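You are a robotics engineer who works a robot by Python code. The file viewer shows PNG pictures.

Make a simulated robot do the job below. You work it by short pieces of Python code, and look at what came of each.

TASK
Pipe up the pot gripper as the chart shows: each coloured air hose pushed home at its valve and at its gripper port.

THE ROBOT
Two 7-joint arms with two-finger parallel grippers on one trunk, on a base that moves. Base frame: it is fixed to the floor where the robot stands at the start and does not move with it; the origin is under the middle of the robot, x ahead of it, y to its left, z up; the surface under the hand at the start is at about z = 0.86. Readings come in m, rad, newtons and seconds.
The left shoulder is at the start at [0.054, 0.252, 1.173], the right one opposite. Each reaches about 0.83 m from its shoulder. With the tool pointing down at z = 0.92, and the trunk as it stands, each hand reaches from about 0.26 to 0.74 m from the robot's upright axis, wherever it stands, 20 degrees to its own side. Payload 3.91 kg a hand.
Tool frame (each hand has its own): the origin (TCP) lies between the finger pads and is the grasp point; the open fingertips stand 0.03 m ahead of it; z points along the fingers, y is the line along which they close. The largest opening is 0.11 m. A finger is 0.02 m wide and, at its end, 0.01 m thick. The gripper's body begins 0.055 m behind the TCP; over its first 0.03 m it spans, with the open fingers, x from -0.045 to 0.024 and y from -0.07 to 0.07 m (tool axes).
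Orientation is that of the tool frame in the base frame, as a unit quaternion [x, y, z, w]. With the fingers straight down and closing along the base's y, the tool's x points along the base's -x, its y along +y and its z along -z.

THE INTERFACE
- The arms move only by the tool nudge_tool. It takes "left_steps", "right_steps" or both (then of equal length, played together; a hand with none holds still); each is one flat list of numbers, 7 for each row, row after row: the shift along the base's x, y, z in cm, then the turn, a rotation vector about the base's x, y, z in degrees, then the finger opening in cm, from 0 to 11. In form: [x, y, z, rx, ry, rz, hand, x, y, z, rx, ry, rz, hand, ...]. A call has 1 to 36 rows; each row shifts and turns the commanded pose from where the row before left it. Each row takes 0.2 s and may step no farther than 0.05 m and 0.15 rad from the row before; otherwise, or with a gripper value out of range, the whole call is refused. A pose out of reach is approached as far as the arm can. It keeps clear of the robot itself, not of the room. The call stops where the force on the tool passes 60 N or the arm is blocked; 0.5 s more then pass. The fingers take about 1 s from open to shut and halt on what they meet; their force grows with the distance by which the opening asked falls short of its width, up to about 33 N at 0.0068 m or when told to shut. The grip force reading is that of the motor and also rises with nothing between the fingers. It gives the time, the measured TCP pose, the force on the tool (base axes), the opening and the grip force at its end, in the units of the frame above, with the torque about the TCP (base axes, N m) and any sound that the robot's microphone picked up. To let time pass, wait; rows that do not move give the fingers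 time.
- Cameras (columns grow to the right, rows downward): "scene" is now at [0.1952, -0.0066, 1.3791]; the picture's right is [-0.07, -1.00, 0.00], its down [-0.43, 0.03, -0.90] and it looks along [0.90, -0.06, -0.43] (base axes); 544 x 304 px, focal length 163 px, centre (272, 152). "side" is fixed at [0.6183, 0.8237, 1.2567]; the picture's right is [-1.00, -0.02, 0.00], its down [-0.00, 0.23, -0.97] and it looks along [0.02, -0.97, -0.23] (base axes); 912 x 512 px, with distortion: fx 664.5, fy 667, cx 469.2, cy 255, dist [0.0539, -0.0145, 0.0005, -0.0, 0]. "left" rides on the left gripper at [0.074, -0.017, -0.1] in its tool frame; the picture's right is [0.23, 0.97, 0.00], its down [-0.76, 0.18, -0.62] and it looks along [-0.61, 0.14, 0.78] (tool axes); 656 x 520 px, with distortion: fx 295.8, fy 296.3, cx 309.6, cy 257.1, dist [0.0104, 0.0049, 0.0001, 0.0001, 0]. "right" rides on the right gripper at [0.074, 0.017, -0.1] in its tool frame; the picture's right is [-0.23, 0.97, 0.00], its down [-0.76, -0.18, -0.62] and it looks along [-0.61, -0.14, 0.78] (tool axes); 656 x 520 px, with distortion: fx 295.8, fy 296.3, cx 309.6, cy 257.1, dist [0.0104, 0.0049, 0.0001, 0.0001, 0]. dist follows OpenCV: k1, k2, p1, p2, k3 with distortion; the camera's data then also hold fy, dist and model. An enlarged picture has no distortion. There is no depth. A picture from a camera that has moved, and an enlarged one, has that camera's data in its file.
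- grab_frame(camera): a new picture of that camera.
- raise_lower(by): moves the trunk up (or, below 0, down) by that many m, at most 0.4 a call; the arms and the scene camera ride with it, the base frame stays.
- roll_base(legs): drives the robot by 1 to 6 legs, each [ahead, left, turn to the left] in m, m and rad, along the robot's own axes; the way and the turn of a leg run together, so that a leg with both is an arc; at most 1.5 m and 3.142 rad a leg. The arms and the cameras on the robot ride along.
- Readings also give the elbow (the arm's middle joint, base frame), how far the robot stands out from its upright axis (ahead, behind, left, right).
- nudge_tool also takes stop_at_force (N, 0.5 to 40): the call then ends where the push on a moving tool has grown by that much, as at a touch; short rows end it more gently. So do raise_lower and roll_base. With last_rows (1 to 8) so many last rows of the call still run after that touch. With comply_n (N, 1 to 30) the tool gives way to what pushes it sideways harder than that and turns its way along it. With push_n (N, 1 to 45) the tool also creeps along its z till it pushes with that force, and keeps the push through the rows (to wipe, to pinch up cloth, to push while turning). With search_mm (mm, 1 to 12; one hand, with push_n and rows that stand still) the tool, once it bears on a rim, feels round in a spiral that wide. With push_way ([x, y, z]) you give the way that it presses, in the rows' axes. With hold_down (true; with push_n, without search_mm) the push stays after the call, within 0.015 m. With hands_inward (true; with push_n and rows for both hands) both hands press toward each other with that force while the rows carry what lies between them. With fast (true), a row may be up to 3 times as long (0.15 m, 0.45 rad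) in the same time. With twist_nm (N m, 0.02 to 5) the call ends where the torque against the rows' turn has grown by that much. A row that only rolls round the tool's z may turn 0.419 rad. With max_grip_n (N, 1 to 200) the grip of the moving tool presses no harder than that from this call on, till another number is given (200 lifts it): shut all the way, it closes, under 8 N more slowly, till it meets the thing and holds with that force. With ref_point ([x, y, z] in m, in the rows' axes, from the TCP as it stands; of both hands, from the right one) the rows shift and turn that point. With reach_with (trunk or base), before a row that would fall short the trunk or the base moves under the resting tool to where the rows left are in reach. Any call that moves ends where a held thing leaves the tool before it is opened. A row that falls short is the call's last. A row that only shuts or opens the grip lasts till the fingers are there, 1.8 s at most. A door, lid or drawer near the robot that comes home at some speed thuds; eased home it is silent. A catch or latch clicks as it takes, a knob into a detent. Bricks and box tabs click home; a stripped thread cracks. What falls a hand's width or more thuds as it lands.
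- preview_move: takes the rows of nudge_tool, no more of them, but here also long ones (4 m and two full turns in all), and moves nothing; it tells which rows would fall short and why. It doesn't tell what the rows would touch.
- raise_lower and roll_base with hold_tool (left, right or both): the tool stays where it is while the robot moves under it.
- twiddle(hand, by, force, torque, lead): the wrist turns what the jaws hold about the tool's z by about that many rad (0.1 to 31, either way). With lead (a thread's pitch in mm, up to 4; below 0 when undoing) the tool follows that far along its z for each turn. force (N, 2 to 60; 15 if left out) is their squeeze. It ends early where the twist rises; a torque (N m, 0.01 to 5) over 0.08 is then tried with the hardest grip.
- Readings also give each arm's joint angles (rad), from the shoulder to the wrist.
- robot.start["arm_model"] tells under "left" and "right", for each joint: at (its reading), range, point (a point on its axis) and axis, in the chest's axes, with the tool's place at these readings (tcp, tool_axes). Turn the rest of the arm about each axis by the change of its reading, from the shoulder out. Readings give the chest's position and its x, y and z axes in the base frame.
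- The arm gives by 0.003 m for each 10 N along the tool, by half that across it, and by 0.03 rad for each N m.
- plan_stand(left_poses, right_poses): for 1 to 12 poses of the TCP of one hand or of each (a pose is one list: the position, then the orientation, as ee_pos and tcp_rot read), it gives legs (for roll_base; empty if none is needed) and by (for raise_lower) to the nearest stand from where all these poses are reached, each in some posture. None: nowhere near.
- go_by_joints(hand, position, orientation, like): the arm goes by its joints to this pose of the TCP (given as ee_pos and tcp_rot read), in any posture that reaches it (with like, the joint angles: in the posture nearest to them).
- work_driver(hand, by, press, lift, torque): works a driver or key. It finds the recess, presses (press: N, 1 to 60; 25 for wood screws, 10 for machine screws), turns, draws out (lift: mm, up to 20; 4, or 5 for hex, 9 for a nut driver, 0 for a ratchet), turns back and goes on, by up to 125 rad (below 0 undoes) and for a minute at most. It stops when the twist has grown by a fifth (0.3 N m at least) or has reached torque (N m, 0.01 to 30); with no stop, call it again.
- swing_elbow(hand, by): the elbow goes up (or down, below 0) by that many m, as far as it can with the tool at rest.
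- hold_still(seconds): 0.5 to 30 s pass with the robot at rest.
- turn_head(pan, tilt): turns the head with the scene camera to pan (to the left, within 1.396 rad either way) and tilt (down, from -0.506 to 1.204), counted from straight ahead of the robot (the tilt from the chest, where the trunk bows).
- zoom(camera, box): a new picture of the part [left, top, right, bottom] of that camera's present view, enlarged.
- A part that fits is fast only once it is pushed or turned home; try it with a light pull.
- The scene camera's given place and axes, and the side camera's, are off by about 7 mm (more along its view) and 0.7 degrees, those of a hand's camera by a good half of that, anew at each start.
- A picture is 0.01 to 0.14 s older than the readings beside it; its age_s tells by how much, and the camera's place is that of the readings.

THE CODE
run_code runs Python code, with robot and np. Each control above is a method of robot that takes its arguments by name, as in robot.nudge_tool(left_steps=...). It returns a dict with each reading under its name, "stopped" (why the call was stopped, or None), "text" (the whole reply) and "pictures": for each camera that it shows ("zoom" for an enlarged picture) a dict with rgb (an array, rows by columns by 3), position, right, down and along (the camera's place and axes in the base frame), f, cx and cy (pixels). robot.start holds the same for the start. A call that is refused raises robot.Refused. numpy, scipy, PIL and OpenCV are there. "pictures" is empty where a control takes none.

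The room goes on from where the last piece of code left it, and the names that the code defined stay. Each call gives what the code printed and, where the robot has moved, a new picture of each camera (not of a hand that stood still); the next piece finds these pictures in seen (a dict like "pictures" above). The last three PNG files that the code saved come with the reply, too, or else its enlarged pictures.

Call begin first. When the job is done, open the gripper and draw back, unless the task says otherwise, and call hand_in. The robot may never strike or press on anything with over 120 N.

Request:
begin()

```text
The code runs in /workdir/runs/start0.
time_s: 0.0
left_ee_pos: [0.2958, 0.0475, 1.2692]
left_tcp_rot: [-0.001, 1.0, -0.001, -0.001]
left_wrist_force: [-0.6, 0.0, 0.4]
left_ft_torque: [0.02, 0.0, 0.01]
left_grip_width: 0.11
left_finger_force: 0.1
left_joint angles: [2.45, 0.305, -1.126, 1.88, -0.915, 1.927, -1.339]
left_elbow: [0.3354, 0.3271, 1.335]
right_ee_pos: [0.3481, -0.2552, 1.2218]
right_tcp_rot: [0.001, 1.0, 0.0, 0.0]
right_wrist_force: [0.8, 0.6, 0.8]
right_ft_torque: [0.04, 0.02, -0.01]
right_grip_width: 0.1101
right_finger_force: 0.0
right_joint angles: [0.253, 2.423, 0.616, 2.07, -0.672, 1.438, -2.363]
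right_elbow: [0.1184, -0.4564, 1.4289]
trunk travel left (down, up): [-0.434, 0.081]
robot x, y, heading: [0.0008, 0.0001, 0.003]
stands out: [0.411, 0.28, 0.394, 0.537]
chest position: [0.0352, 0.0003, 1.1799]
chest axes: [[0.9206, 0.0, -0.3905], [0.0, 1.0, 0.0], [0.3905, 0.0, 0.9206]]
head pan, tilt: [-0.066, 0.443]
at 0 s; pictures: scene, right, left, side
```

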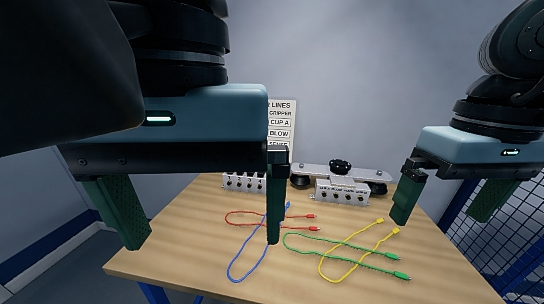

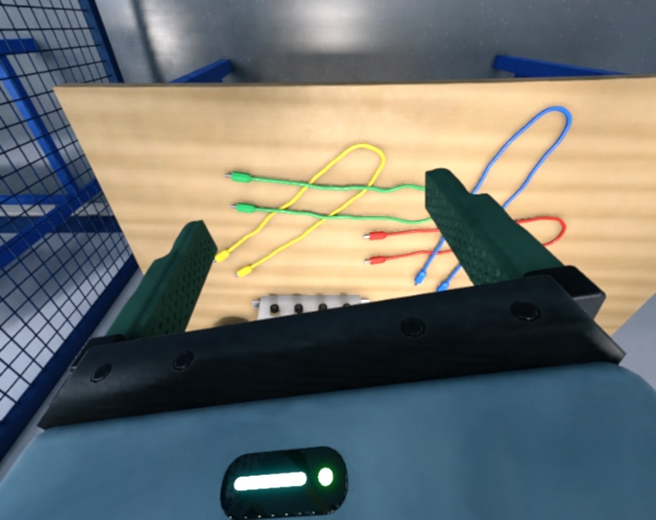

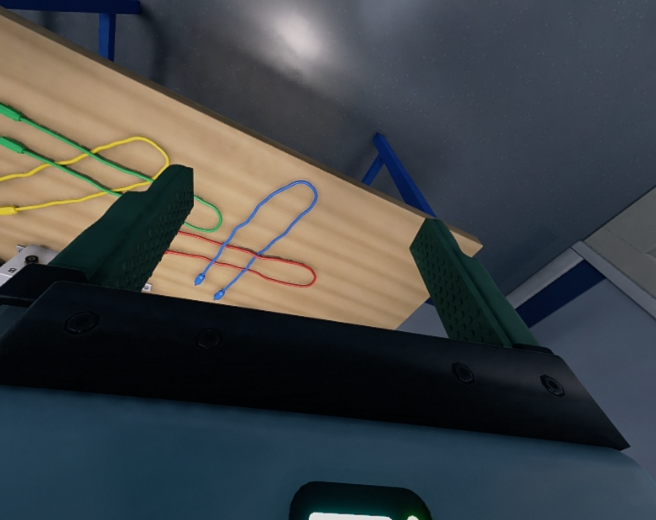

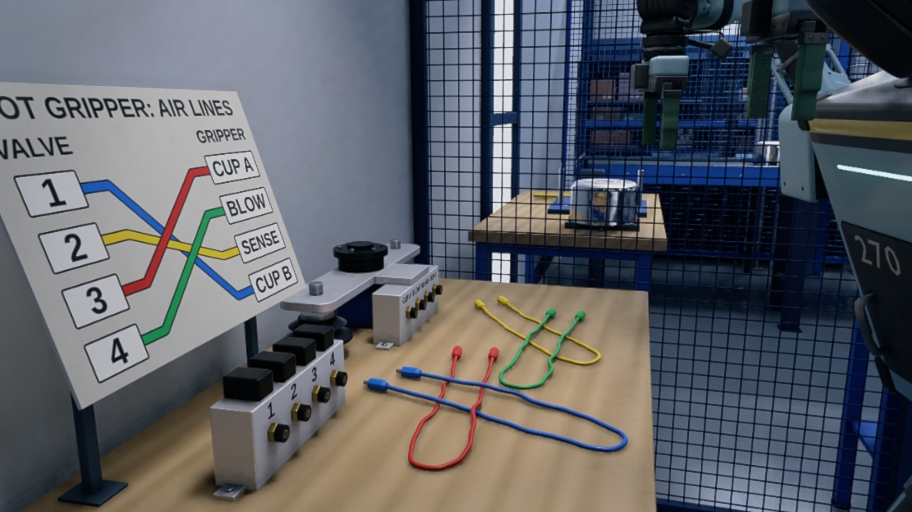

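```python
import json
print(robot.start.keys())
print(json.dumps(robot.start['arm_model'],default=str)[:3000])
from PIL import Image
def sv(name,rgb): Image.fromarray(np.asarray(rgb)).save(name)
z=robot.zoom(camera='side',box=[0,70,320,420]); sv('a.png',z['pictures']['zoom']['rgb'])
z=robot.zoom(camera='side',box=[190,300,460,510]); sv('b.png',z['pictures']['zoom']['rgb'])
z=robot.zoom(camera='scene',box=[280,140,420,240]); sv('c.png',z['pictures']['zoom']['rgb'])
print({k:v for k,v in z['pictures']['zoom'].items() if k!='rgb'}, z['pictures']['zoom']['rgb'].shape)
```

```text
dict_keys(['stopped', 'text', 'time_s', 'left_ee_pos', 'left_tcp_rot', 'left_wrist_force', 'left_ft_torque', 'left_grip_width', 'left_finger_force', 'left_joint angles', 'left_elbow', 'right_ee_pos', 'right_tcp_rot', 'right_wrist_force', 'right_ft_torque', 'right_grip_width', 'right_finger_force', 'right_joint angles', 'right_elbow', 'trunk travel left (down, up)', 'robot x, y, heading', 'stands out', 'chest position', 'chest axes', 'head pan, tilt', 'pictures', 'arm_model'])
{"left": {"at": [2.44974, 0.30613, -1.12591, 1.8792, -0.91508, 1.92772, -1.33884], "range": [[-1.15192, 2.96706], [-0.40143, 2.56563], [-2.56563, 2.56563], [0.03491, 2.51327], [-2.86234, 2.86234], [-2.00713, 2.00713], [-3.00197, 3.00197]], "point": [[0.02, 0.182, 0.0], [0.02, 0.252, 0.0], [0.0807, 0.2821, 0.0733], [0.2177, 0.3265, 0.2589], [0.2007, 0.2377, 0.3077], [0.1307, 0.0472, 0.3575], [0.1523, 0.0472, 0.3069]], "axis": [[0.0, -1.0, 0.0], [-0.7701, 0.0, 0.638], [-0.6083, -0.3014, -0.7343], [0.7779, -0.4103, -0.476], [0.335, 0.9116, -0.2383], [0.8957, -0.2296, 0.3808], [-0.391, 0.001, 0.9204]], "slides": [false, false, false, false, false, false, false], "tcp": [0.205, 0.047, 0.1826], "tool_axes": [[-0.9204, -0.0003, -0.391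], [0.0002, 1.0, -0.0011], [0.391, -0.001, -0.9204]]}, "right": {"at": [0.25342, 2.42322, 0.61523, 2.06926, -0.67125, 1.43867, -2.36283], "range": [[-1.15192, 2.96706], [-0.40143, 2.56563], [-2.56563, 2.56563], [0.03491, 2.51327], [-2.86234, 2.86234], [-2.00713, 2.00713], [-3.00197, 3.00197]], "point": [[0.02, -0.182, 0.0], [0.02, -0.252, 0.0], [0.0012, -0.3177, 0.0728], [-0.0219, -0.458, 0.2597], [0.052, -0.4007, 0.3023], [0.1984, -0.2552, 0.3346], [0.2199, -0.2552, 0.2839]], "axis": [[0.0, -1.0, 0.0], [-0.9681, 0.0, -0.2506], [-0.1887, -0.6582, 0.7288], [-0.6935, 0.6148, 0.3756], [0.7009, 0.6963, 0.1543], [-0.6467, 0.7117, -0.2743], [0.3906, 0.0001, -0.9206]], "slides": [false, false, false, false, false, false, false], "tcp": [0.2726, -0.2552, 0.1597], "tool_axes": [[-0.9206, 0.0, -0.3906], [0.0, 1.0, 0.0001], [0.3906, 0.0001, -0.9206]]}}
{'position': array([ 0.1952, -0.0066,  1.3791]), 'right': array([-0.0668, -0.9978,  0.    ]), 'down': array([-0.4272,  0.0286, -0.9037]), 'along': array([ 0.9017, -0.0603, -0.4282]), 'f': 495.5, 'cx': 34.9, 'cy': 36.5, 'age_s': 0.016} (304, 544, 3)
at 0 s; pictures: a.png, b.png, c.png
```

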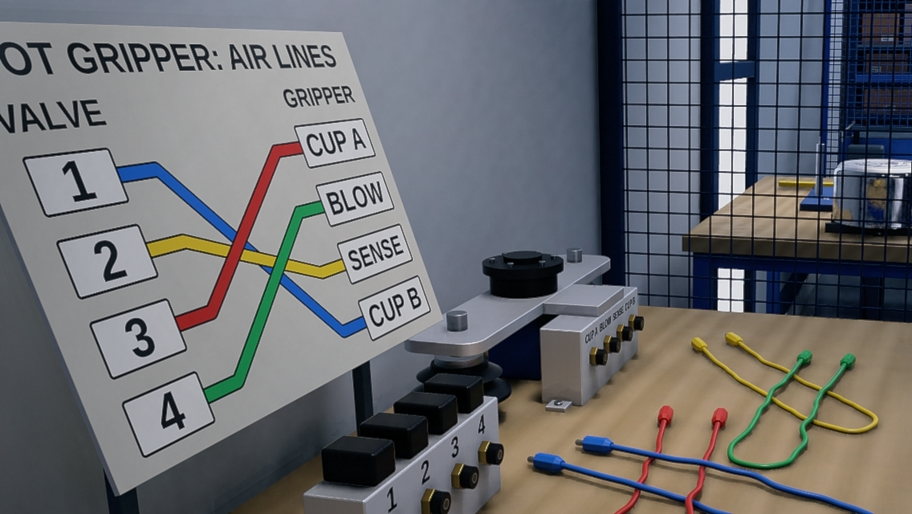

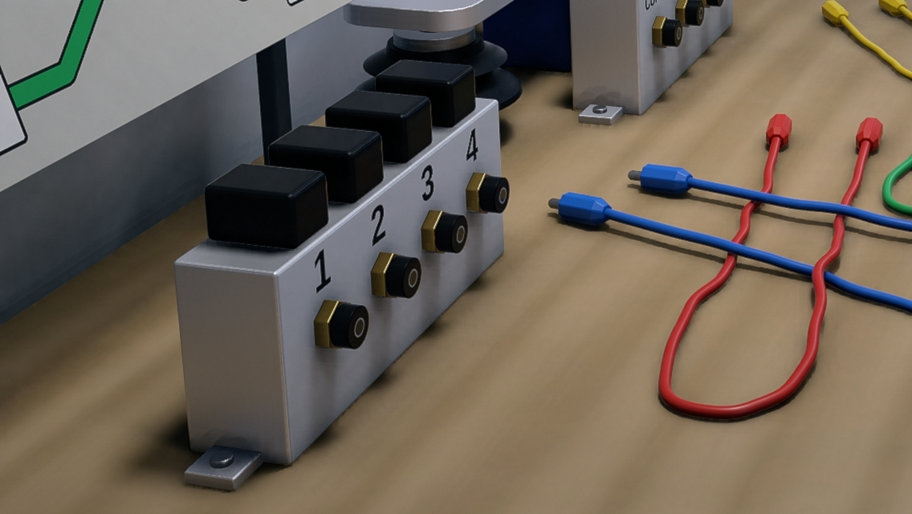

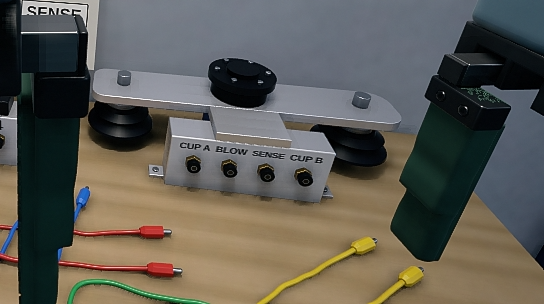

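```python
import cv2
from scipy.spatial.transform import Rotation as R
S={'r':robot.start}
def upd(r):
    for k,v in r.items():
        if k not in('pictures',): S[k]=v
    return r
upd(robot.start)
def pos(h): return np.array(S[h+'_ee_pos'])
def rot(h): return R.from_quat(S[h+'_tcp_rot'])
def ray(p,u,v):
    fx=p['f']; fy=p.get('fy',fx) or fx
    if p.get('dist') is not None:
        K=np.array([[fx,0,p['cx']],[0,fy,p['cy']],[0,0,1]])
        x,y=cv2.undistortPoints(np.array([[[u,v]]],float),K,np.array(p['dist'],float))[0,0]
    else: x=(u-p['cx'])/fx; y=(v-p['cy'])/fy
    d=np.array(p['right'])*x+np.array(p['down'])*y+np.array(p['along'])
    return np.array(p['position'],float),d/np.linalg.norm(d)
def onz(p,u,v,z):
    o,d=ray(p,u,v); return o+d*(z-o[2])/d[2]
def proj(p,X):
    d=np.array(X)-np.array(p['position'])
    c=np.array([d@np.array(p['right']),d@np.array(p['down']),d@np.array(p['along'])])
    fx=p['f']; fy=p.get('fy',fx) or fx
    x,y=c[0]/c[2],c[1]/c[2]
    if p.get('dist') is not None:
        k1,k2,p1,p2,k3=p['dist']; r2=x*x+y*y; s=1+k1*r2+k2*r2*r2+k3*r2**3
        x,y=x*s+2*p1*x*y+p2*(r2+2*x*x), y*s+p1*(r2+2*y*y)+2*p2*x*y
    return np.array([fx*x+p['cx'],fy*y+p['cy']])
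def tri(rs):
    A=np.zeros((3,3));b=np.zeros(3)
    for o,d in rs:
        M=np.eye(3)-np.outer(d,d);A+=M;b+=M@o
    X=np.linalg.solve(A,b)
    return X,[round(float(np.linalg.norm(np.cross(X-o,d)))*1000,1) for o,d in rs]
np.set_printoptions(precision=4,suppress=True)
st=robot.start['pictures']
print({k:v for k,v in st['right'].items() if k!='rgb'})
for n,(u,v) in dict(g1=(240,177),g2=(245,208),y1=(222,256),y2=(244,272),r1=(377,236),r2=(377,260),b1=(421,277),b2=(443,287),tc=(54,86)).items():
    print(n,onz(st['right'],u,v,0.865))
for n,(u,v) in dict(g1=(581,316),g2=(551,313),y1=(502,299),y2=(479,304),r1=(494,353),r2=(457,352),b1=(410,372),b2=(378,385),tc=(648,291),vb=(255,490),vb2=(344,408),gb=(402,345),gb2=(438,311)).items():
    print(n,onz(st['side'],u,v,0.865))
r=upd(robot.nudge_tool(left_steps=[0,4,0,0,0,0,11]*6,right_steps=[0,-1.5,0,0,0,0,11]*6))
print(r['text'])
r=upd(robot.turn_head(pan=0,tilt=0.5))
```

```text
{'position': array([ 0.2754, -0.2387,  1.3215]), 'right': array([ 0.227 ,  0.9738, -0.0021]), 'down': array([ 0.7625, -0.1765,  0.6225]), 'along': array([ 0.6058, -0.1428, -0.7827]), 'f': 295.8, 'cx': 309.6, 'cy': 257.1, 'fy': 296.3, 'dist': array([0.0104, 0.0049, 0.0001, 0.0001, 0.    ]), 'model': 'radial', 'age_s': 0.025}
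g1 [ 0.4419 -0.3943  0.865 ]
g2 [ 0.4971 -0.4068  0.865 ]
y1 [ 0.5872 -0.4891  0.865 ]
y2 [ 0.6364 -0.4621  0.865 ]
r1 [ 0.6082 -0.1882  0.865 ]
r2 [ 0.666  -0.1933  0.865 ]
b1 [ 0.7322 -0.1086  0.865 ]
b2 [ 0.7722 -0.063   0.865 ]
tc [ 0.2671 -0.589   0.865 ]
g1 [ 0.4319 -0.3703  0.865 ]
g2 [ 0.4862 -0.3871  0.865 ]
y1 [ 0.5767 -0.4768  0.865 ]
y2 [ 0.6234 -0.4416  0.865 ]
r1 [ 0.5981 -0.179   0.865 ]
r2 [ 0.6574 -0.1822  0.865 ]
b1 [ 0.7243 -0.1004  0.865 ]
b2 [ 0.7647 -0.0536  0.865 ]
tc [ 0.2662 -0.5425  0.865 ]
vb [0.8515 0.2061 0.865 ]
vb2 [0.7981 0.0189 0.865 ]
gb [ 0.7494 -0.212   0.865 ]
gb2 [ 0.7019 -0.395   0.865 ]
time_s: 1.1
left_ee_pos: [0.2936, 0.1129, 1.2698]
left_tcp_rot: [-0.001, 1.0, -0.001, -0.001]
left_wrist_force: [0.3, -0.6, -0.4]
left_ft_torque: [0.03, 0.01, -0.01]
left_grip_width: 0.11
left_finger_force: 0.2
left_joint angles: [2.573, 0.553, -1.257, 1.997, -0.808, 1.864, -1.494]
left_elbow: [0.2939, 0.4022, 1.3514]
left hand out of reach, approached as far as the arm can: row 2 (row 2: the arm would meet the robot's body; short by 0.011 m and 0.0 rad)
right_ee_pos: [0.3486, -0.2861, 1.2219]
right_tcp_rot: [0.001, 1.0, 0.001, 0.0]
right_wrist_force: [0.2, -0.1, -0.8]
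right_ft_torque: [-0.02, 0.0, -0.02]
right_grip_width: 0.1101
right_finger_force: 0.1
right_joint angles: [0.248, 2.311, 0.627, 2.066, -0.749, 1.522, -2.367]
right_elbow: [0.1152, -0.4846, 1.4017]
left joints allow a turn about the tool's z of: [0.0, -4.712]
right joints allow a turn about the tool's z of: [5.585, -0.698]
trunk travel left (down, up): [-0.434, 0.081]
robot x, y, heading: [0.0008, 0.0, 0.003]
stands out: [0.401, 0.28, 0.472, 0.566]
chest position: [0.0354, -0.0001, 1.1801]
chest axes: [[0.9208, 0.0001, -0.3901], [0.0, 1.0, 0.0003], [0.3901, -0.0002, 0.9208]]
head pan, tilt: [-0.066, 0.443]
at 2 s; pictures: scene, right, left, side
```

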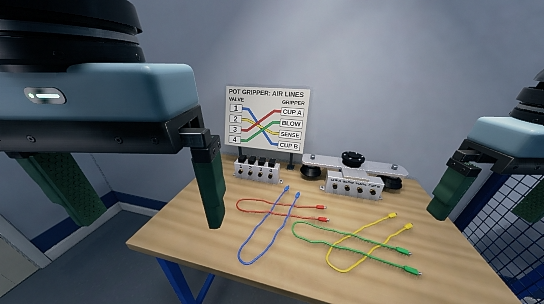

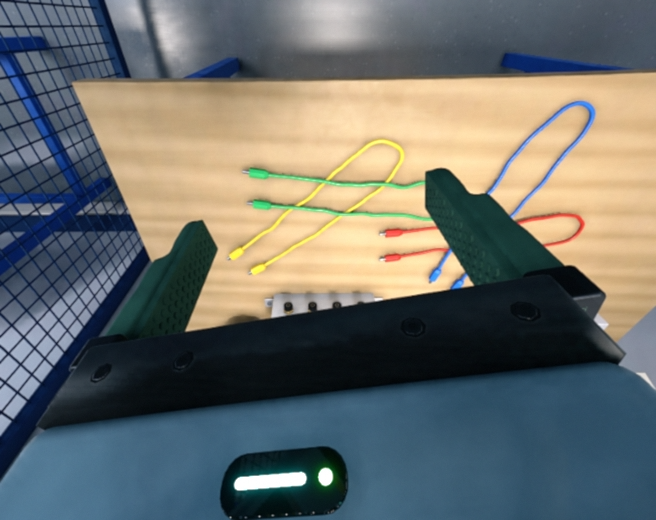

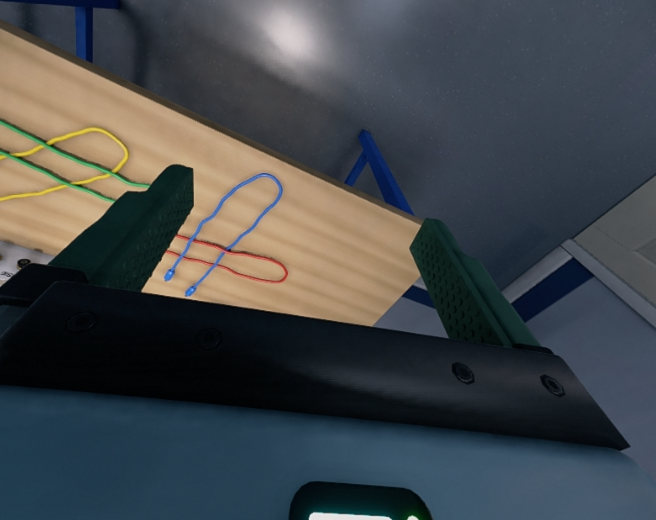

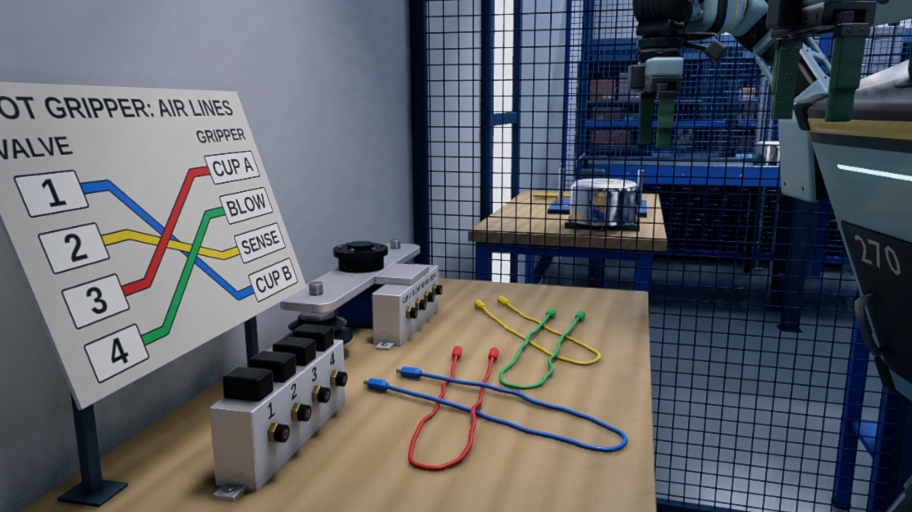

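```python
sc=seen['scene']
for n,(u,v) in dict(tl=(126,245),tfl=(205,155),tfr=(410,178),te1=(255,303),te2=(180,268),tr=(510,290)).items(): print(n,onz(sc,u,v,0.86))
rp=seen['right']
for n,(u,v) in dict(a=(73,82),b=(300,78),c=(640,71)).items(): print(n,onz(rp,u,v,0.86))
lp=seen['left']
for n,(u,v) in dict(a=(10,26),b=(200,125),c=(410,218)).items(): print(n,onz(lp,u,v,0.86))
Z={}
def zm(name,cam,box):
    z=robot.zoom(camera=cam,box=[int(round(b)) for b in box]); p=z['pictures']['zoom']; Z[name]=p; sv(name+'.png',p['rgb']); return p
zm('a','scene',[215,140,305,190]); zm('b','side',[350,330,650,490]); zm('c','side',[440,280,640,400])
```

```text
tl [0.5115 0.4705 0.86  ]
tfl [1.0981 0.4285 0.86  ]
tfr [ 0.8617 -0.7033  0.86  ]
te1 [0.3673 0.0418 0.86  ]
te2 [0.4446 0.2633 0.86  ]
tr [ 0.3939 -0.614   0.86  ]
a [ 0.2685 -0.5943  0.86  ]
b [ 0.3308 -0.2951  0.86  ]
c [0.4276 0.1376 0.86  ]
a [ 0.3234 -0.2915  0.86  ]
b [ 0.3905 -0.0469  0.86  ]
c [0.4742 0.3604 0.86  ]
at 2 s; pictures: a.png, b.png, c.png
```

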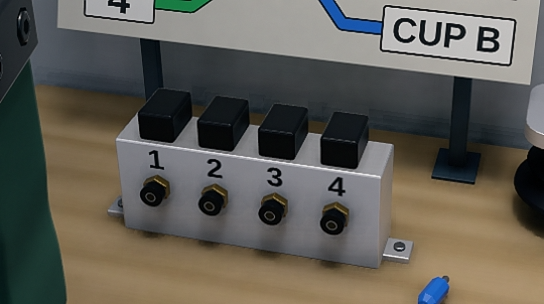

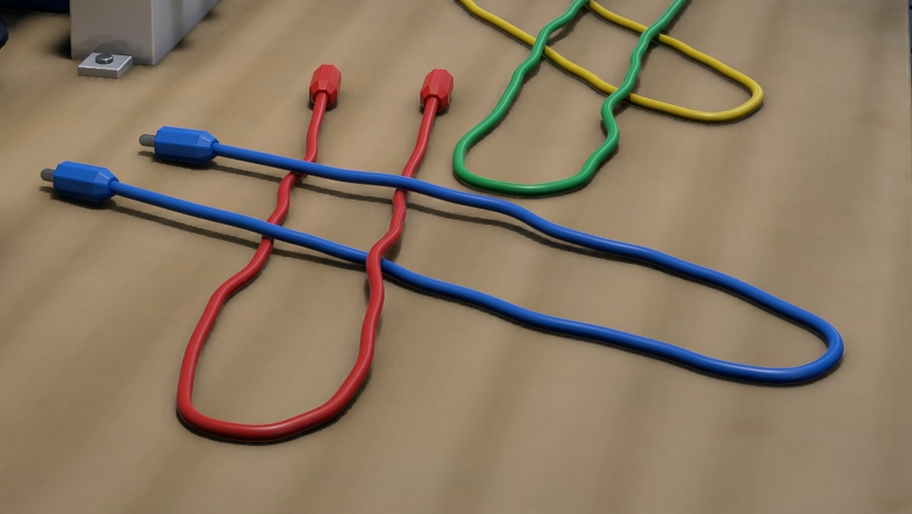

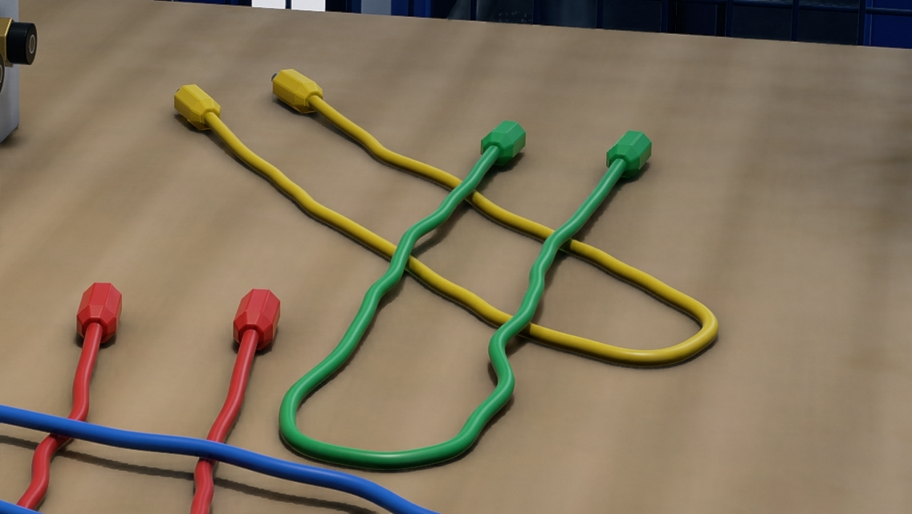

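```python
ims=[]
for pan,tilt in [(1.2,0.4),(-1.2,0.4),(0,1.1)]:
    r=upd(robot.turn_head(pan=pan,tilt=tilt))
    p=r['pictures'].get('scene') or robot.grab_frame(camera='scene')['pictures']['scene']
    Z['h%d'%len(ims)]=p; ims.append(p['rgb'])
sv('a.png',np.vstack(ims))
r=upd(robot.turn_head(pan=0,tilt=0.55))
p=robot.zoom(camera='scene',box=[0,0,544,304])
print(r['text'])
```

```text
time_s: 7.8
left_ee_pos: [0.2933, 0.1132, 1.2698]
left_tcp_rot: [-0.001, 1.0, -0.001, -0.001]
left_wrist_force: [0.0, 0.9, 1.0]
left_ft_torque: [-0.02, 0.02, -0.03]
left_grip_width: 0.11
left_finger_force: 0.0
left_joint angles: [2.573, 0.552, -1.255, 1.995, -0.81, 1.866, -1.492]
left_elbow: [0.2939, 0.4022, 1.3514]
right_ee_pos: [0.3495, -0.2852, 1.2216]
right_tcp_rot: [0.001, 1.0, 0.0, 0.0]
right_wrist_force: [-0.2, 0.1, -0.4]
right_ft_torque: [0.0, 0.01, -0.01]
right_grip_width: 0.1101
right_finger_force: 0.1
right_joint angles: [0.248, 2.313, 0.627, 2.066, -0.749, 1.52, -2.365]
right_elbow: [0.1152, -0.4846, 1.4017]
trunk travel left (down, up): [-0.434, 0.081]
robot x, y, heading: [0.0008, 0.0001, 0.003]
stands out: [0.4, 0.28, 0.472, 0.566]
chest position: [0.0351, 0.0003, 1.1802]
chest axes: [[0.9209, 0.0, -0.3899], [0.0, 1.0, 0.0], [0.3899, 0.0, 0.9209]]
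head pan, tilt: [0.0, 0.552]
at 8 s; pictures: scene, side, a.png
```

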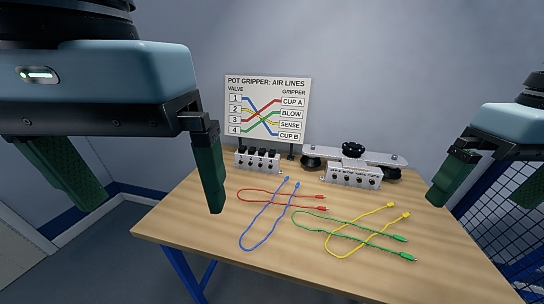

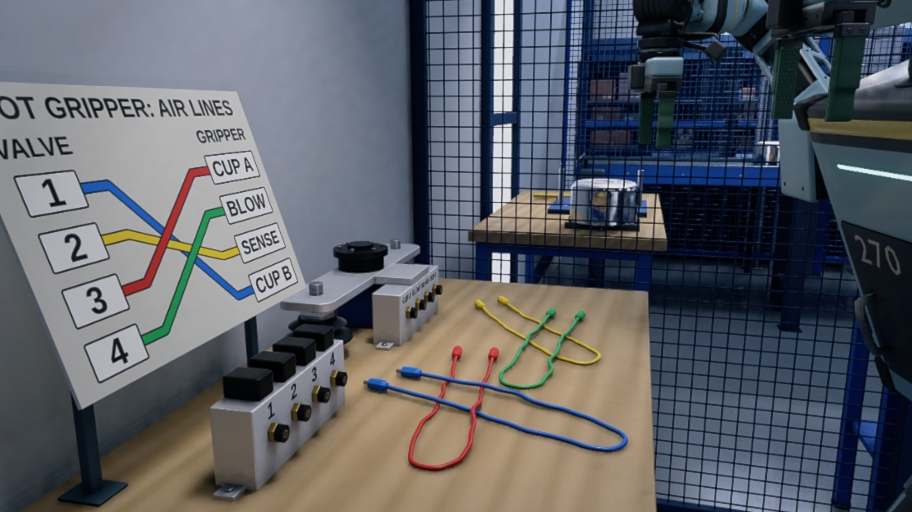

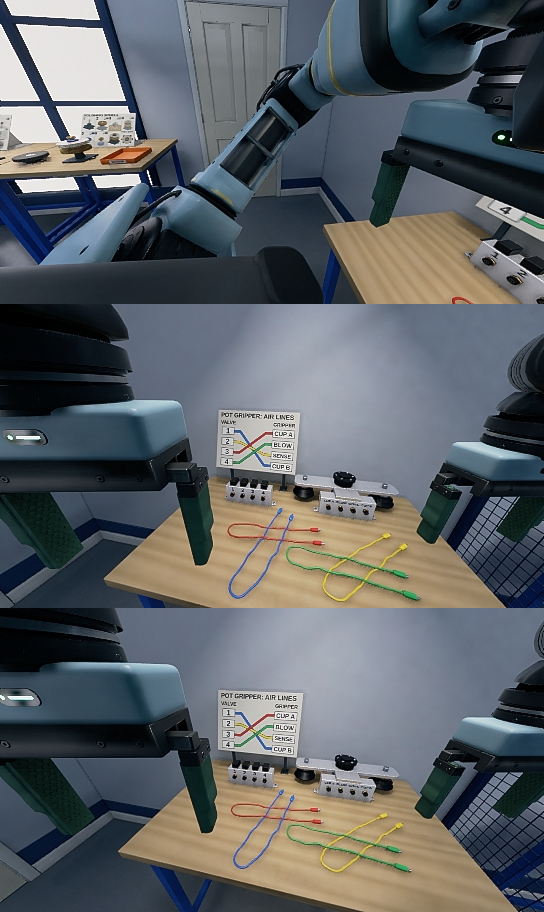

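```python
for uv in [(225,65),(503,62)]: print(onz(st['right'],*uv,0.0))
for uv in [(378,135),(135,5)]: print(onz(st['left'],*uv,0.0))
print('fence',onz(st['right'],122,80,0.0),onz(st['right'],85,0,0.0))
r=upd(robot.roll_base(legs=[[0,0,-0.215],[0.08,0.05,0]]))
print(r['text'])
```

```text
[ 0.3311 -0.5804  0.    ]
[0.5603 0.4292 0.    ]
[0.5414 0.4144 0.    ]
[ 0.3284 -0.5751  0.    ]
fence [ 0.2893 -0.9856  0.    ] [ 0.0624 -0.962   0.    ]
time_s: 10.3
left_ee_pos: [0.3973, 0.0798, 1.2698]
left_tcp_rot: [0.107, 0.994, 0.001, 0.001]
left_wrist_force: [0.0, 0.9, -0.4]
left_ft_torque: [-0.04, 0.02, -0.01]
left_grip_width: 0.11
left_finger_force: 0.1
left_joint angles: [2.573, 0.553, -1.255, 1.997, -0.81, 1.866, -1.494]
left_elbow: [0.4595, 0.361, 1.3489]
right_ee_pos: [0.3659, -0.3209, 1.2207]
right_tcp_rot: [0.106, 0.994, 0.0, 0.0]
right_wrist_force: [0.1, 0.2, -0.3]
right_ft_torque: [0.03, -0.02, 0.03]
right_grip_width: 0.1101
right_finger_force: 0.0
right_joint angles: [0.248, 2.313, 0.627, 2.066, -0.749, 1.52, -2.365]
right_elbow: [0.0959, -0.4663, 1.4042]
trunk travel left (down, up): [-0.434, 0.081]
robot x, y, heading: [0.0849, 0.0297, -0.218]
stands out: [0.4, 0.28, 0.472, 0.566]
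chest position: [0.1217, 0.024, 1.182]
chest axes: [[0.9, -0.1961, -0.3893], [0.2131, 0.977, 0.0004], [0.3803, -0.0833, 0.9211]]
head pan, tilt: [0.0, 0.552]
at 10 s; pictures: scene, right, left, side
```

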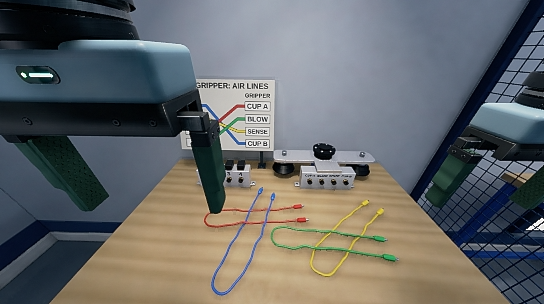

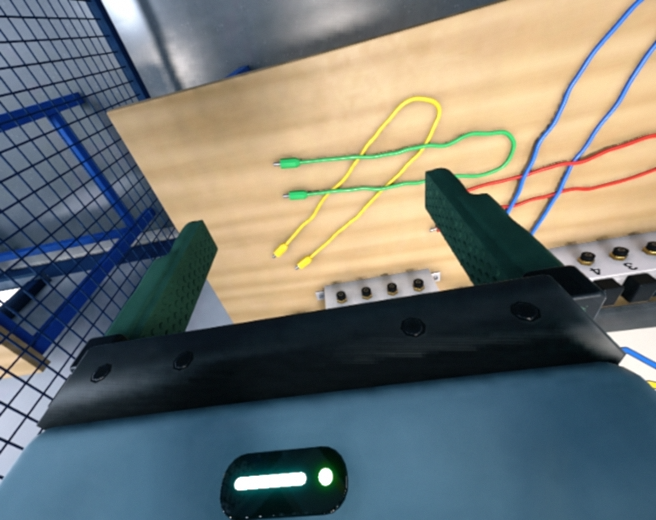

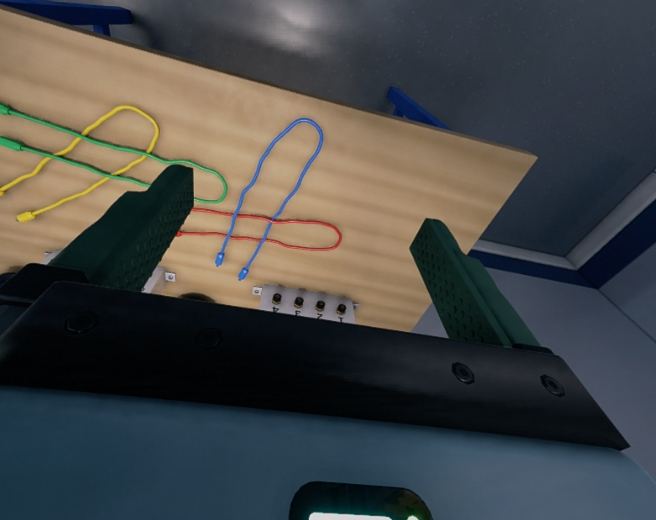

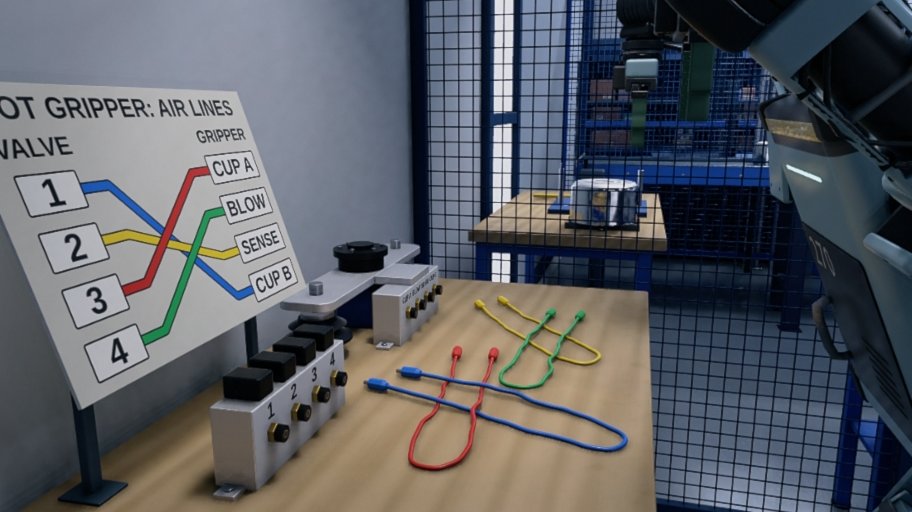

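```python
TH=-0.218
U=np.array([np.cos(TH),np.sin(TH),0]); V=np.array([-np.sin(TH),np.cos(TH),0]); W=np.array([0,0,1.])
def T(u,v,z): return U*u+V*v+W*z
def uvz(X): return np.array([X@U,X@V,X[2]])
R0=R.from_quat([0,1,0,0])
def ori(yaw=0,tilt=0): # degrees, yaw in table frame
    return R.from_euler('z',TH+np.radians(yaw))*R.from_euler('y',-np.radians(tilt))*R0
G={'left':11,'right':11}
def rows(h,wps,step=0.04,ast=0.13,p0=None,r0=None):
    p=pos(h) if p0 is None else p0; q=rot(h) if r0 is None else r0; out=[]
    for wp in wps:
        P,Q,g=wp
        if P is None:P=p
        if Q is None:Q=q
        if g is None:g=G[h]
        d=np.array(P)-p; rv=(Q*q.inv()).as_rotvec()
        n=max(1,int(np.ceil(max(np.linalg.norm(d)/step,np.linalg.norm(rv)/ast))))
        for i in range(n): out.append(list(d/n*100)+list(np.degrees(rv/n))+[g])
        p=np.array(P);q=Q
    return out
def flat(rs): return [float(x) for r in rs for x in r]
def brief(r,h):
    e=(rot(h)*R0.inv()).as_euler('ZYX',degrees=True)
    print(h,'t',r['time_s'],'uvz',uvz(pos(h)),'yaw/tilt/roll',np.round([e[0]-np.degrees(TH),-e[1],e[2]],1),'F',np.round(uvz(np.array(r[h+'_wrist_force'])),1),'w',r[h+'_grip_width'],'gf',r[h+'_finger_force'],'stop',r['stopped'])
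    for l in r['text'].split('\n'):
        k=l.split(':')[0]
        if not(k.startswith('left_') or k.startswith('right_') or k in('time_s','trunk travel left (down, up)','robot x, y, heading','stands out','chest position','chest axes','head pan, tilt') or 'joints allow' in k): print('   !',l)
def go(h,wps,step=0.04,ast=0.13,quiet=False,**kw):
    rs=rows(h,wps,step,ast)
    while rs:
        c,rs=rs[:36],rs[36:]
        r=upd(robot.nudge_tool(**{h+'_steps':flat(c)},**kw)); G[h]=c[-1][6]
        if r['stopped'] or 'out of reach' in r['text']: break
    if not quiet or r['stopped'] or 'out of reach' in r['text']: brief(r,h)
    return r
def mv(h,P=None,Q=None,g=None,**kw): return go(h,[(P,Q,g)],**kw)
def prev(h,wps):
    r=robot.preview_move(**{h+'_steps':flat(rows(h,wps,0.08,0.3))}); print(r['text']); return r
print(uvz(pos('left')),uvz(pos('right')))
prev('left',[(T(0.66,0.26,1.05),ori(),None),(T(0.74,0.33,0.935),ori(),None)])
prev('right',[(T(0.66,-0.15,1.05),ori(),None),(T(0.74,-0.09,0.935),ori(),None),(T(0.715,-0.32,0.89),ori(-35),None)])
```

```text
[0.3706 0.1638 1.2698] [ 0.4266 -0.2342  1.2207]
every row is in reach
right hand would fall short: row 4, 5, 6, 7, 8 (row 4: joint 2 at its end (1 is at the shoulder); short by 0.01 m and 0.0 rad; another posture of the arm reaches the last pose; with reach_with the robot looks for a place from which the rows are in reach)
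at 10 s; pictures: scene, side
```

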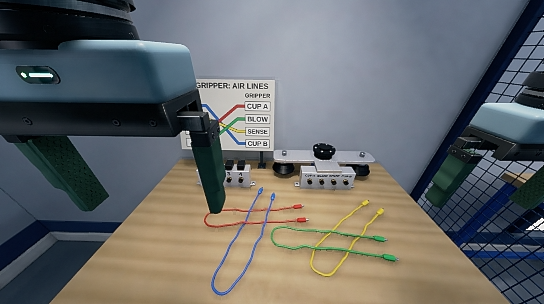

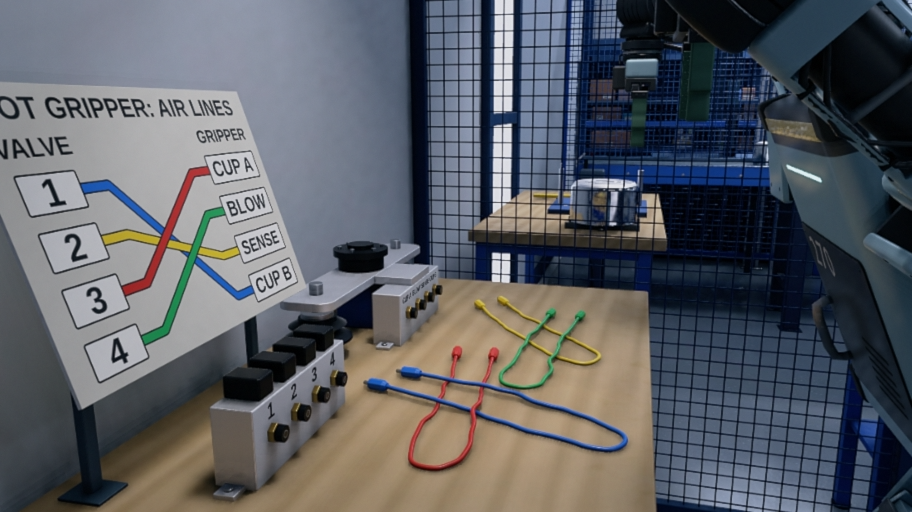

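```python
from scipy.optimize import least_squares
AM=robot.start['arm_model']
def fk(h,q,cp=None,ca=None,full=False):
    m=AM[h]; Rm=np.eye(3); t=np.zeros(3); pts=[]
    for i in range(7):
        a=np.array(m['axis'][i]);a/=np.linalg.norm(a); p=np.array(m['point'][i])
        pts.append(Rm@p+t)
        Ri=R.from_rotvec(a*(q[i]-m['at'][i])).as_matrix(); ti=p-Ri@p
        t=Rm@ti+t; Rm=Rm@Ri
    P=Rm@np.array(m['tcp'])+t; Rt=Rm@np.array(m['tool_axes']).T
    cp=np.array(S['chest position']) if cp is None else cp; ca=np.array(S['chest axes']).T if ca is None else ca
    if full: return [ca@p+cp for p in pts]
    return ca@P+cp, R.from_matrix(ca@Rt)
for h in('left','right'):
    P,Q=fk(h,S[h+'_joint angles']); print(P,pos(h),(Q*rot(h).inv()).magnitude())
def ik(h,P,Q,q0,w=0.002):
    rg=np.array(AM[h]['range']); mid=rg.mean(1); hw=(rg[:,1]-rg[:,0])/2
    def f(q):
        p,r=fk(h,q); return np.r_[p-P,0.3*(r*Q.inv()).as_rotvec(),w*((q-mid)/hw)**3]
    s=least_squares(f,np.clip(q0,rg[:,0]+.02,rg[:,1]-.02),bounds=(rg[:,0]+.01,rg[:,1]-.01))
    return s.x,np.linalg.norm(s.fun[:6])
rng=np.random.default_rng(0)
for h,P in(('left',T(0.66,0.26,1.03)),('right',T(0.66,-0.15,1.03))):
    rg=np.array(AM[h]['range']); got=[]
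    for k in range(14):
        q,e=ik(h,P,ori(),rng.uniform(rg[:,0],rg[:,1]))
        if e<0.002 and not any(np.abs(q-g).max()<0.2 for g in got): got.append(q); print(h,np.round(q,2),uvz(fk(h,q,full=True)[3]))
```

```text
[0.3983 0.0801 1.2702] [0.3973 0.0798 1.2698] 0.0030432464660800117
[ 0.367  -0.3206  1.2225] [ 0.3659 -0.3209  1.2207] 0.004190454585092087
left [ 2.14  0.57 -1.71  1.38 -1.42  1.55 -2.35] [0.4231 0.4577 1.221 ]
left [ 2.12  0.57 -1.67  1.38  1.69 -1.58  0.79] [0.4236 0.4585 1.2145]
right [ 2.12  0.56 -1.67  1.38  1.7  -1.58  0.82] [ 0.428  -0.3535  1.2148]
at 10 s; pictures: none, as the robot has not moved
```

```python
def gj(h,P,Q,like):
    r=upd(robot.go_by_joints(hand=h,position=list(map(float,P)),orientation=list(map(float,Q.as_quat())),like=list(map(float,like)))); brief(r,h); print(r[h+'_joint angles'],uvz(np.array(r[h+'_elbow']))); return r
P=T(0.55,-0.2,1.12); q,e=ik('right',P,ori(),[2.14,0.57,-1.71,1.38,-1.42,1.55,-2.35]); print(q,e)
gj('right',P,ori(),q)
P=T(0.55,0.28,1.12); q,e=ik('left',P,ori(),[2.12,0.57,-1.67,1.38,1.69,-1.58,0.79]); print(q,e)
gj('left',P,ori(),q)
```

```text
[ 2.3485  0.8641 -1.6535  1.8279 -1.2811  1.7068 -2.1648] 1.0342091841995423e-05
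right t 15.7 uvz [ 0.5514 -0.2002  1.1198] yaw/tilt/roll [-0.  -0.   0.3] F [-0.3 -0.2 -0.6] w 0.1101 gf 0.1 stop None
[2.412, 0.862, -1.714, 1.824, -1.248, 1.681, -2.18] [ 0.3546 -0.435   1.2689]
[ 2.3508  0.8105 -1.6356  1.8223  1.8713 -1.7051  1.0205] 1.0135751957682294e-05
left t 22.2 uvz [0.5485 0.28   1.1206] yaw/tilt/roll [-0.1 -0.   0. ] F [-0.2  0.7 -0.5] w 0.11 gf 0.0 stop None
[2.328, 0.808, -1.604, 1.819, 1.859, -1.724, 1.023] [0.3693 0.525  1.2552]
at 22 s; pictures: scene, right, left, side
```

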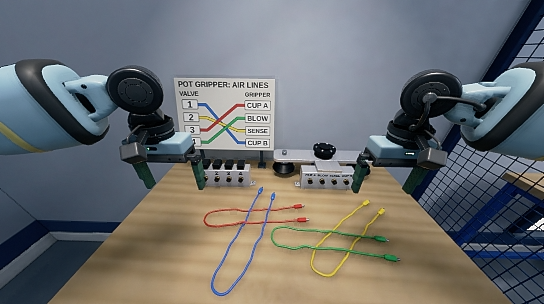

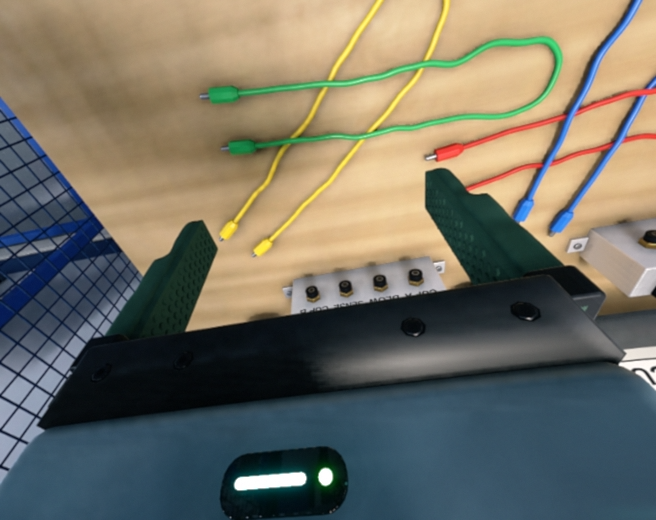

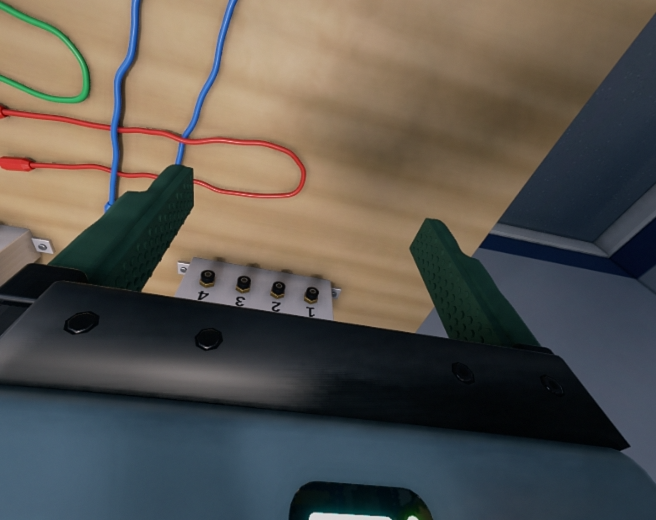

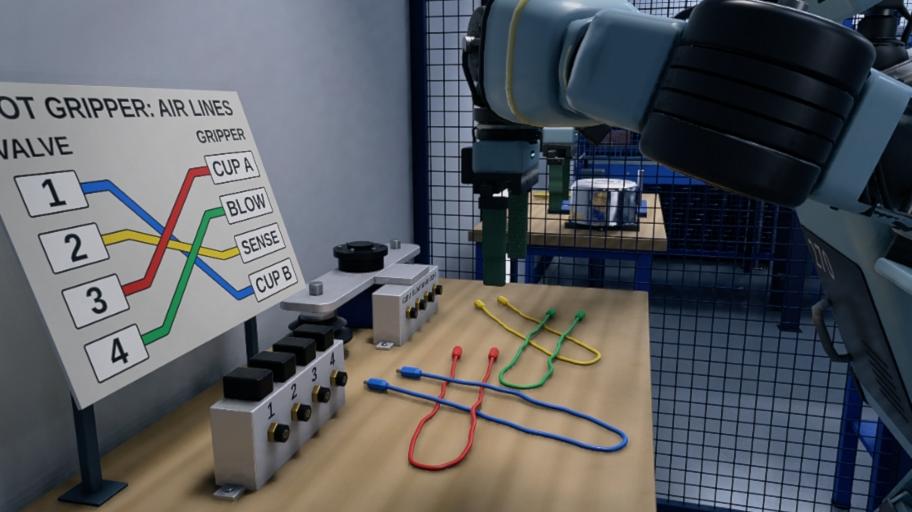

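```python
V0={'right':seen['right'],'left':seen['left'],'side':seen['side'],'scene':seen['scene']}
mv('right',T(0.62,-0.15,0.98),ori()); mv('left',T(0.64,0.26,0.98),ori())
def grab(cam): return robot.grab_frame(camera=cam)['pictures'][cam]
pr=grab('right'); pl=grab('left')
X,e=tri([ray(V0['left'],312,296),ray(V0['side'],284,434)]); print('v1',uvz(X),e)
X,e=tri([ray(V0['left'],208,277),ray(V0['side'],343,379)]); print('v4',uvz(X),e)
X,e=tri([ray(V0['right'],416,275),ray(V0['side'],414,312)]); print('cupA',uvz(X),e)
X,e=tri([ray(V0['right'],312,292),ray(V0['side'],440,289)]); print('cupB',uvz(X),e)
```

```text
right t 23.7 uvz [ 0.6195 -0.1529  0.9784] yaw/tilt/roll [ 0.1 -0.1 -0.1] F [-0.8  0.5  0. ] w 0.1101 gf 0.0 stop None
left t 25.2 uvz [0.6397 0.2578 0.9807] yaw/tilt/roll [-0.3 -0.1  0.1] F [ 0.6  0.4 -0.5] w 0.11 gf 0.0 stop None
v1 [0.7815 0.3399 0.9099] [6.8, 6.8]
v4 [0.7799 0.189  0.9086] [5.7, 5.7]
cupA [ 0.7778 -0.1023  0.9068] [4.1, 4.1]
cupB [ 0.7753 -0.2515  0.9076] [5.5, 5.5]
at 25 s; pictures: scene, right, left, side
```

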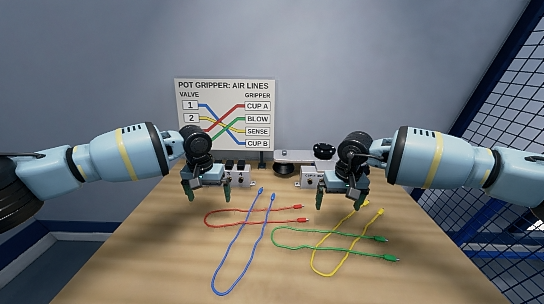

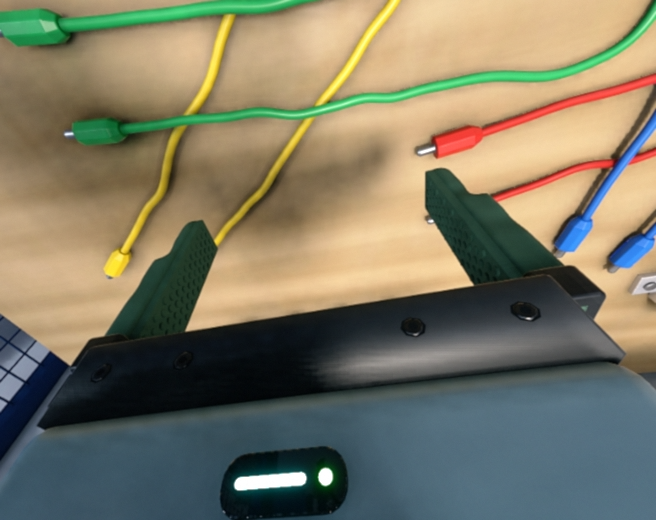

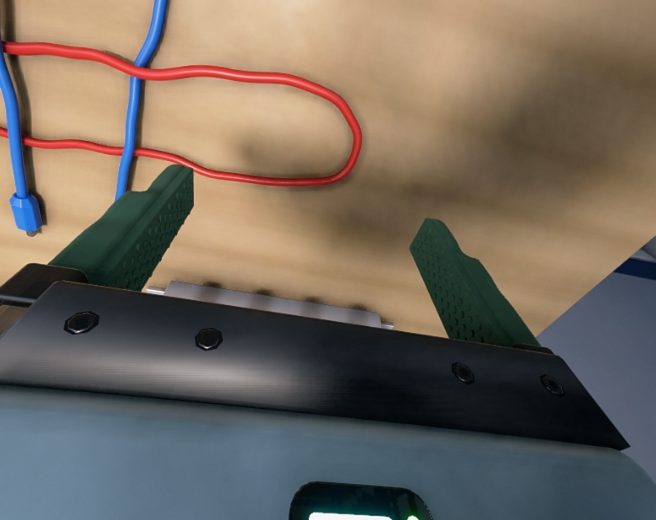

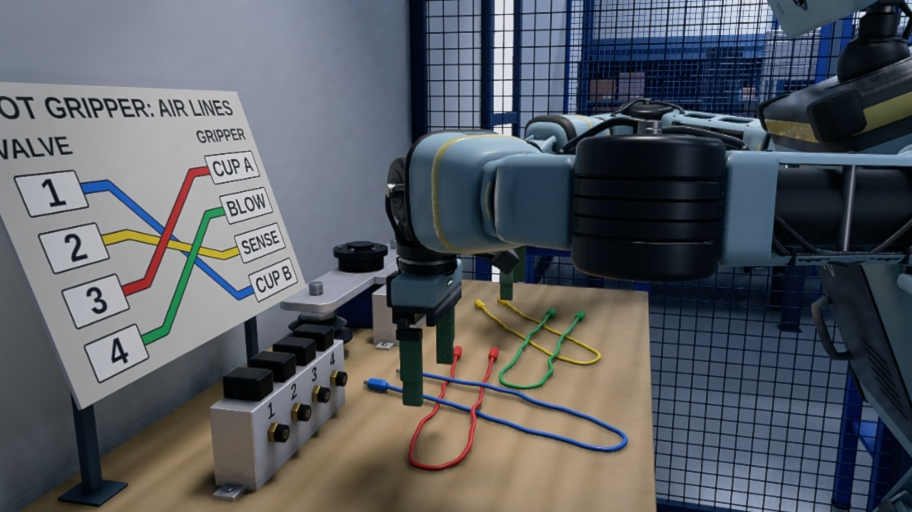

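```python
for a,b in [((305,285),(273,150)),((238,92),(274,78))]:
    X,e=tri([ray(V0['side'],*a),ray(V0['scene'],*b)]); print('chart',uvz(X),e)
PORT={'v1':T(.7815,.34,.909),'v2':T(.781,.29,.909),'v3':T(.7805,.24,.909),'v4':T(.78,.19,.909),'A':T(.778,-.102,.907),'BL':T(.777,-.152,.907),'SE':T(.776,-.202,.907),'B':T(.775,-.252,.907)}
def zat(cam,X,half=45,p=None):
    p=p or grab(cam); c=proj(p,X); H,Wd=p['rgb'].shape[:2]; hy=half*H/Wd
    c[0]=np.clip(c[0],half,Wd-half); c[1]=np.clip(c[1],hy,H-hy)
    return robot.zoom(camera=cam,box=[float(c[0]-half),float(c[1]-hy),float(c[0]+half),float(c[1]+hy)])['pictures']['zoom']
CAL={'left':[],'right':[]}
def calshot(h,names):
    r=upd(robot.hold_still(seconds=0.5))
    p=grab(h); d={'P':pos(h),'Q':rot(h),'full':p,'z':{}}
    for n in names: d['z'][n]=zat(h,PORT[n],55,p)
    CAL[h].append(d); return d
NM={'right':['A','BL','SE','B'],'left':['v1','v2','v3','v4']}
mv('right',T(0.70,-0.176,0.97),ori(0,15)); d=calshot('right',NM['right'])
sv('a.png',np.vstack([np.hstack([d['z'][n]['rgb'] for n in NM['right'][i:i+2]]) for i in(0,2)]))
print({k:v for k,v in d['z']['A'].items() if k!='rgb'})
mv('left',T(0.70,0.265,0.97),ori(0,15)); d=calshot('left',NM['left'])
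sv('b.png',np.vstack([np.hstack([d['z'][n]['rgb'] for n in NM['left'][i:i+2]]) for i in(0,2)]))
```

```text
chart [0.8985 0.0488 0.9878] [3.2, 3.2]
chart [0.987  0.0452 1.2715] [4.1, 4.1]
right t 26.3 uvz [ 0.6996 -0.174   0.9723] yaw/tilt/roll [-0.1 14.8  0.4] F [0.5 0.8 0. ] w 0.1101 gf 0.0 stop None
{'position': array([ 0.554 , -0.2846,  1.0487]), 'right': array([0.4233, 0.9038, 0.0633]), 'down': array([ 0.5233, -0.3009,  0.7972]), 'along': array([ 0.7396, -0.3044, -0.6003]), 'f': 1771.4, 'cx': -359.9, 'cy': 440.5, 'age_s': 0.037}
left t 27.8 uvz [0.7024 0.2665 0.969 ] yaw/tilt/roll [ 0.2 14.8  0.1] F [ 0.9  0.7 -0.6] w 0.11 gf 0.1 stop None
at 28 s; pictures: scene, right, left, side, a.png, b.png
```

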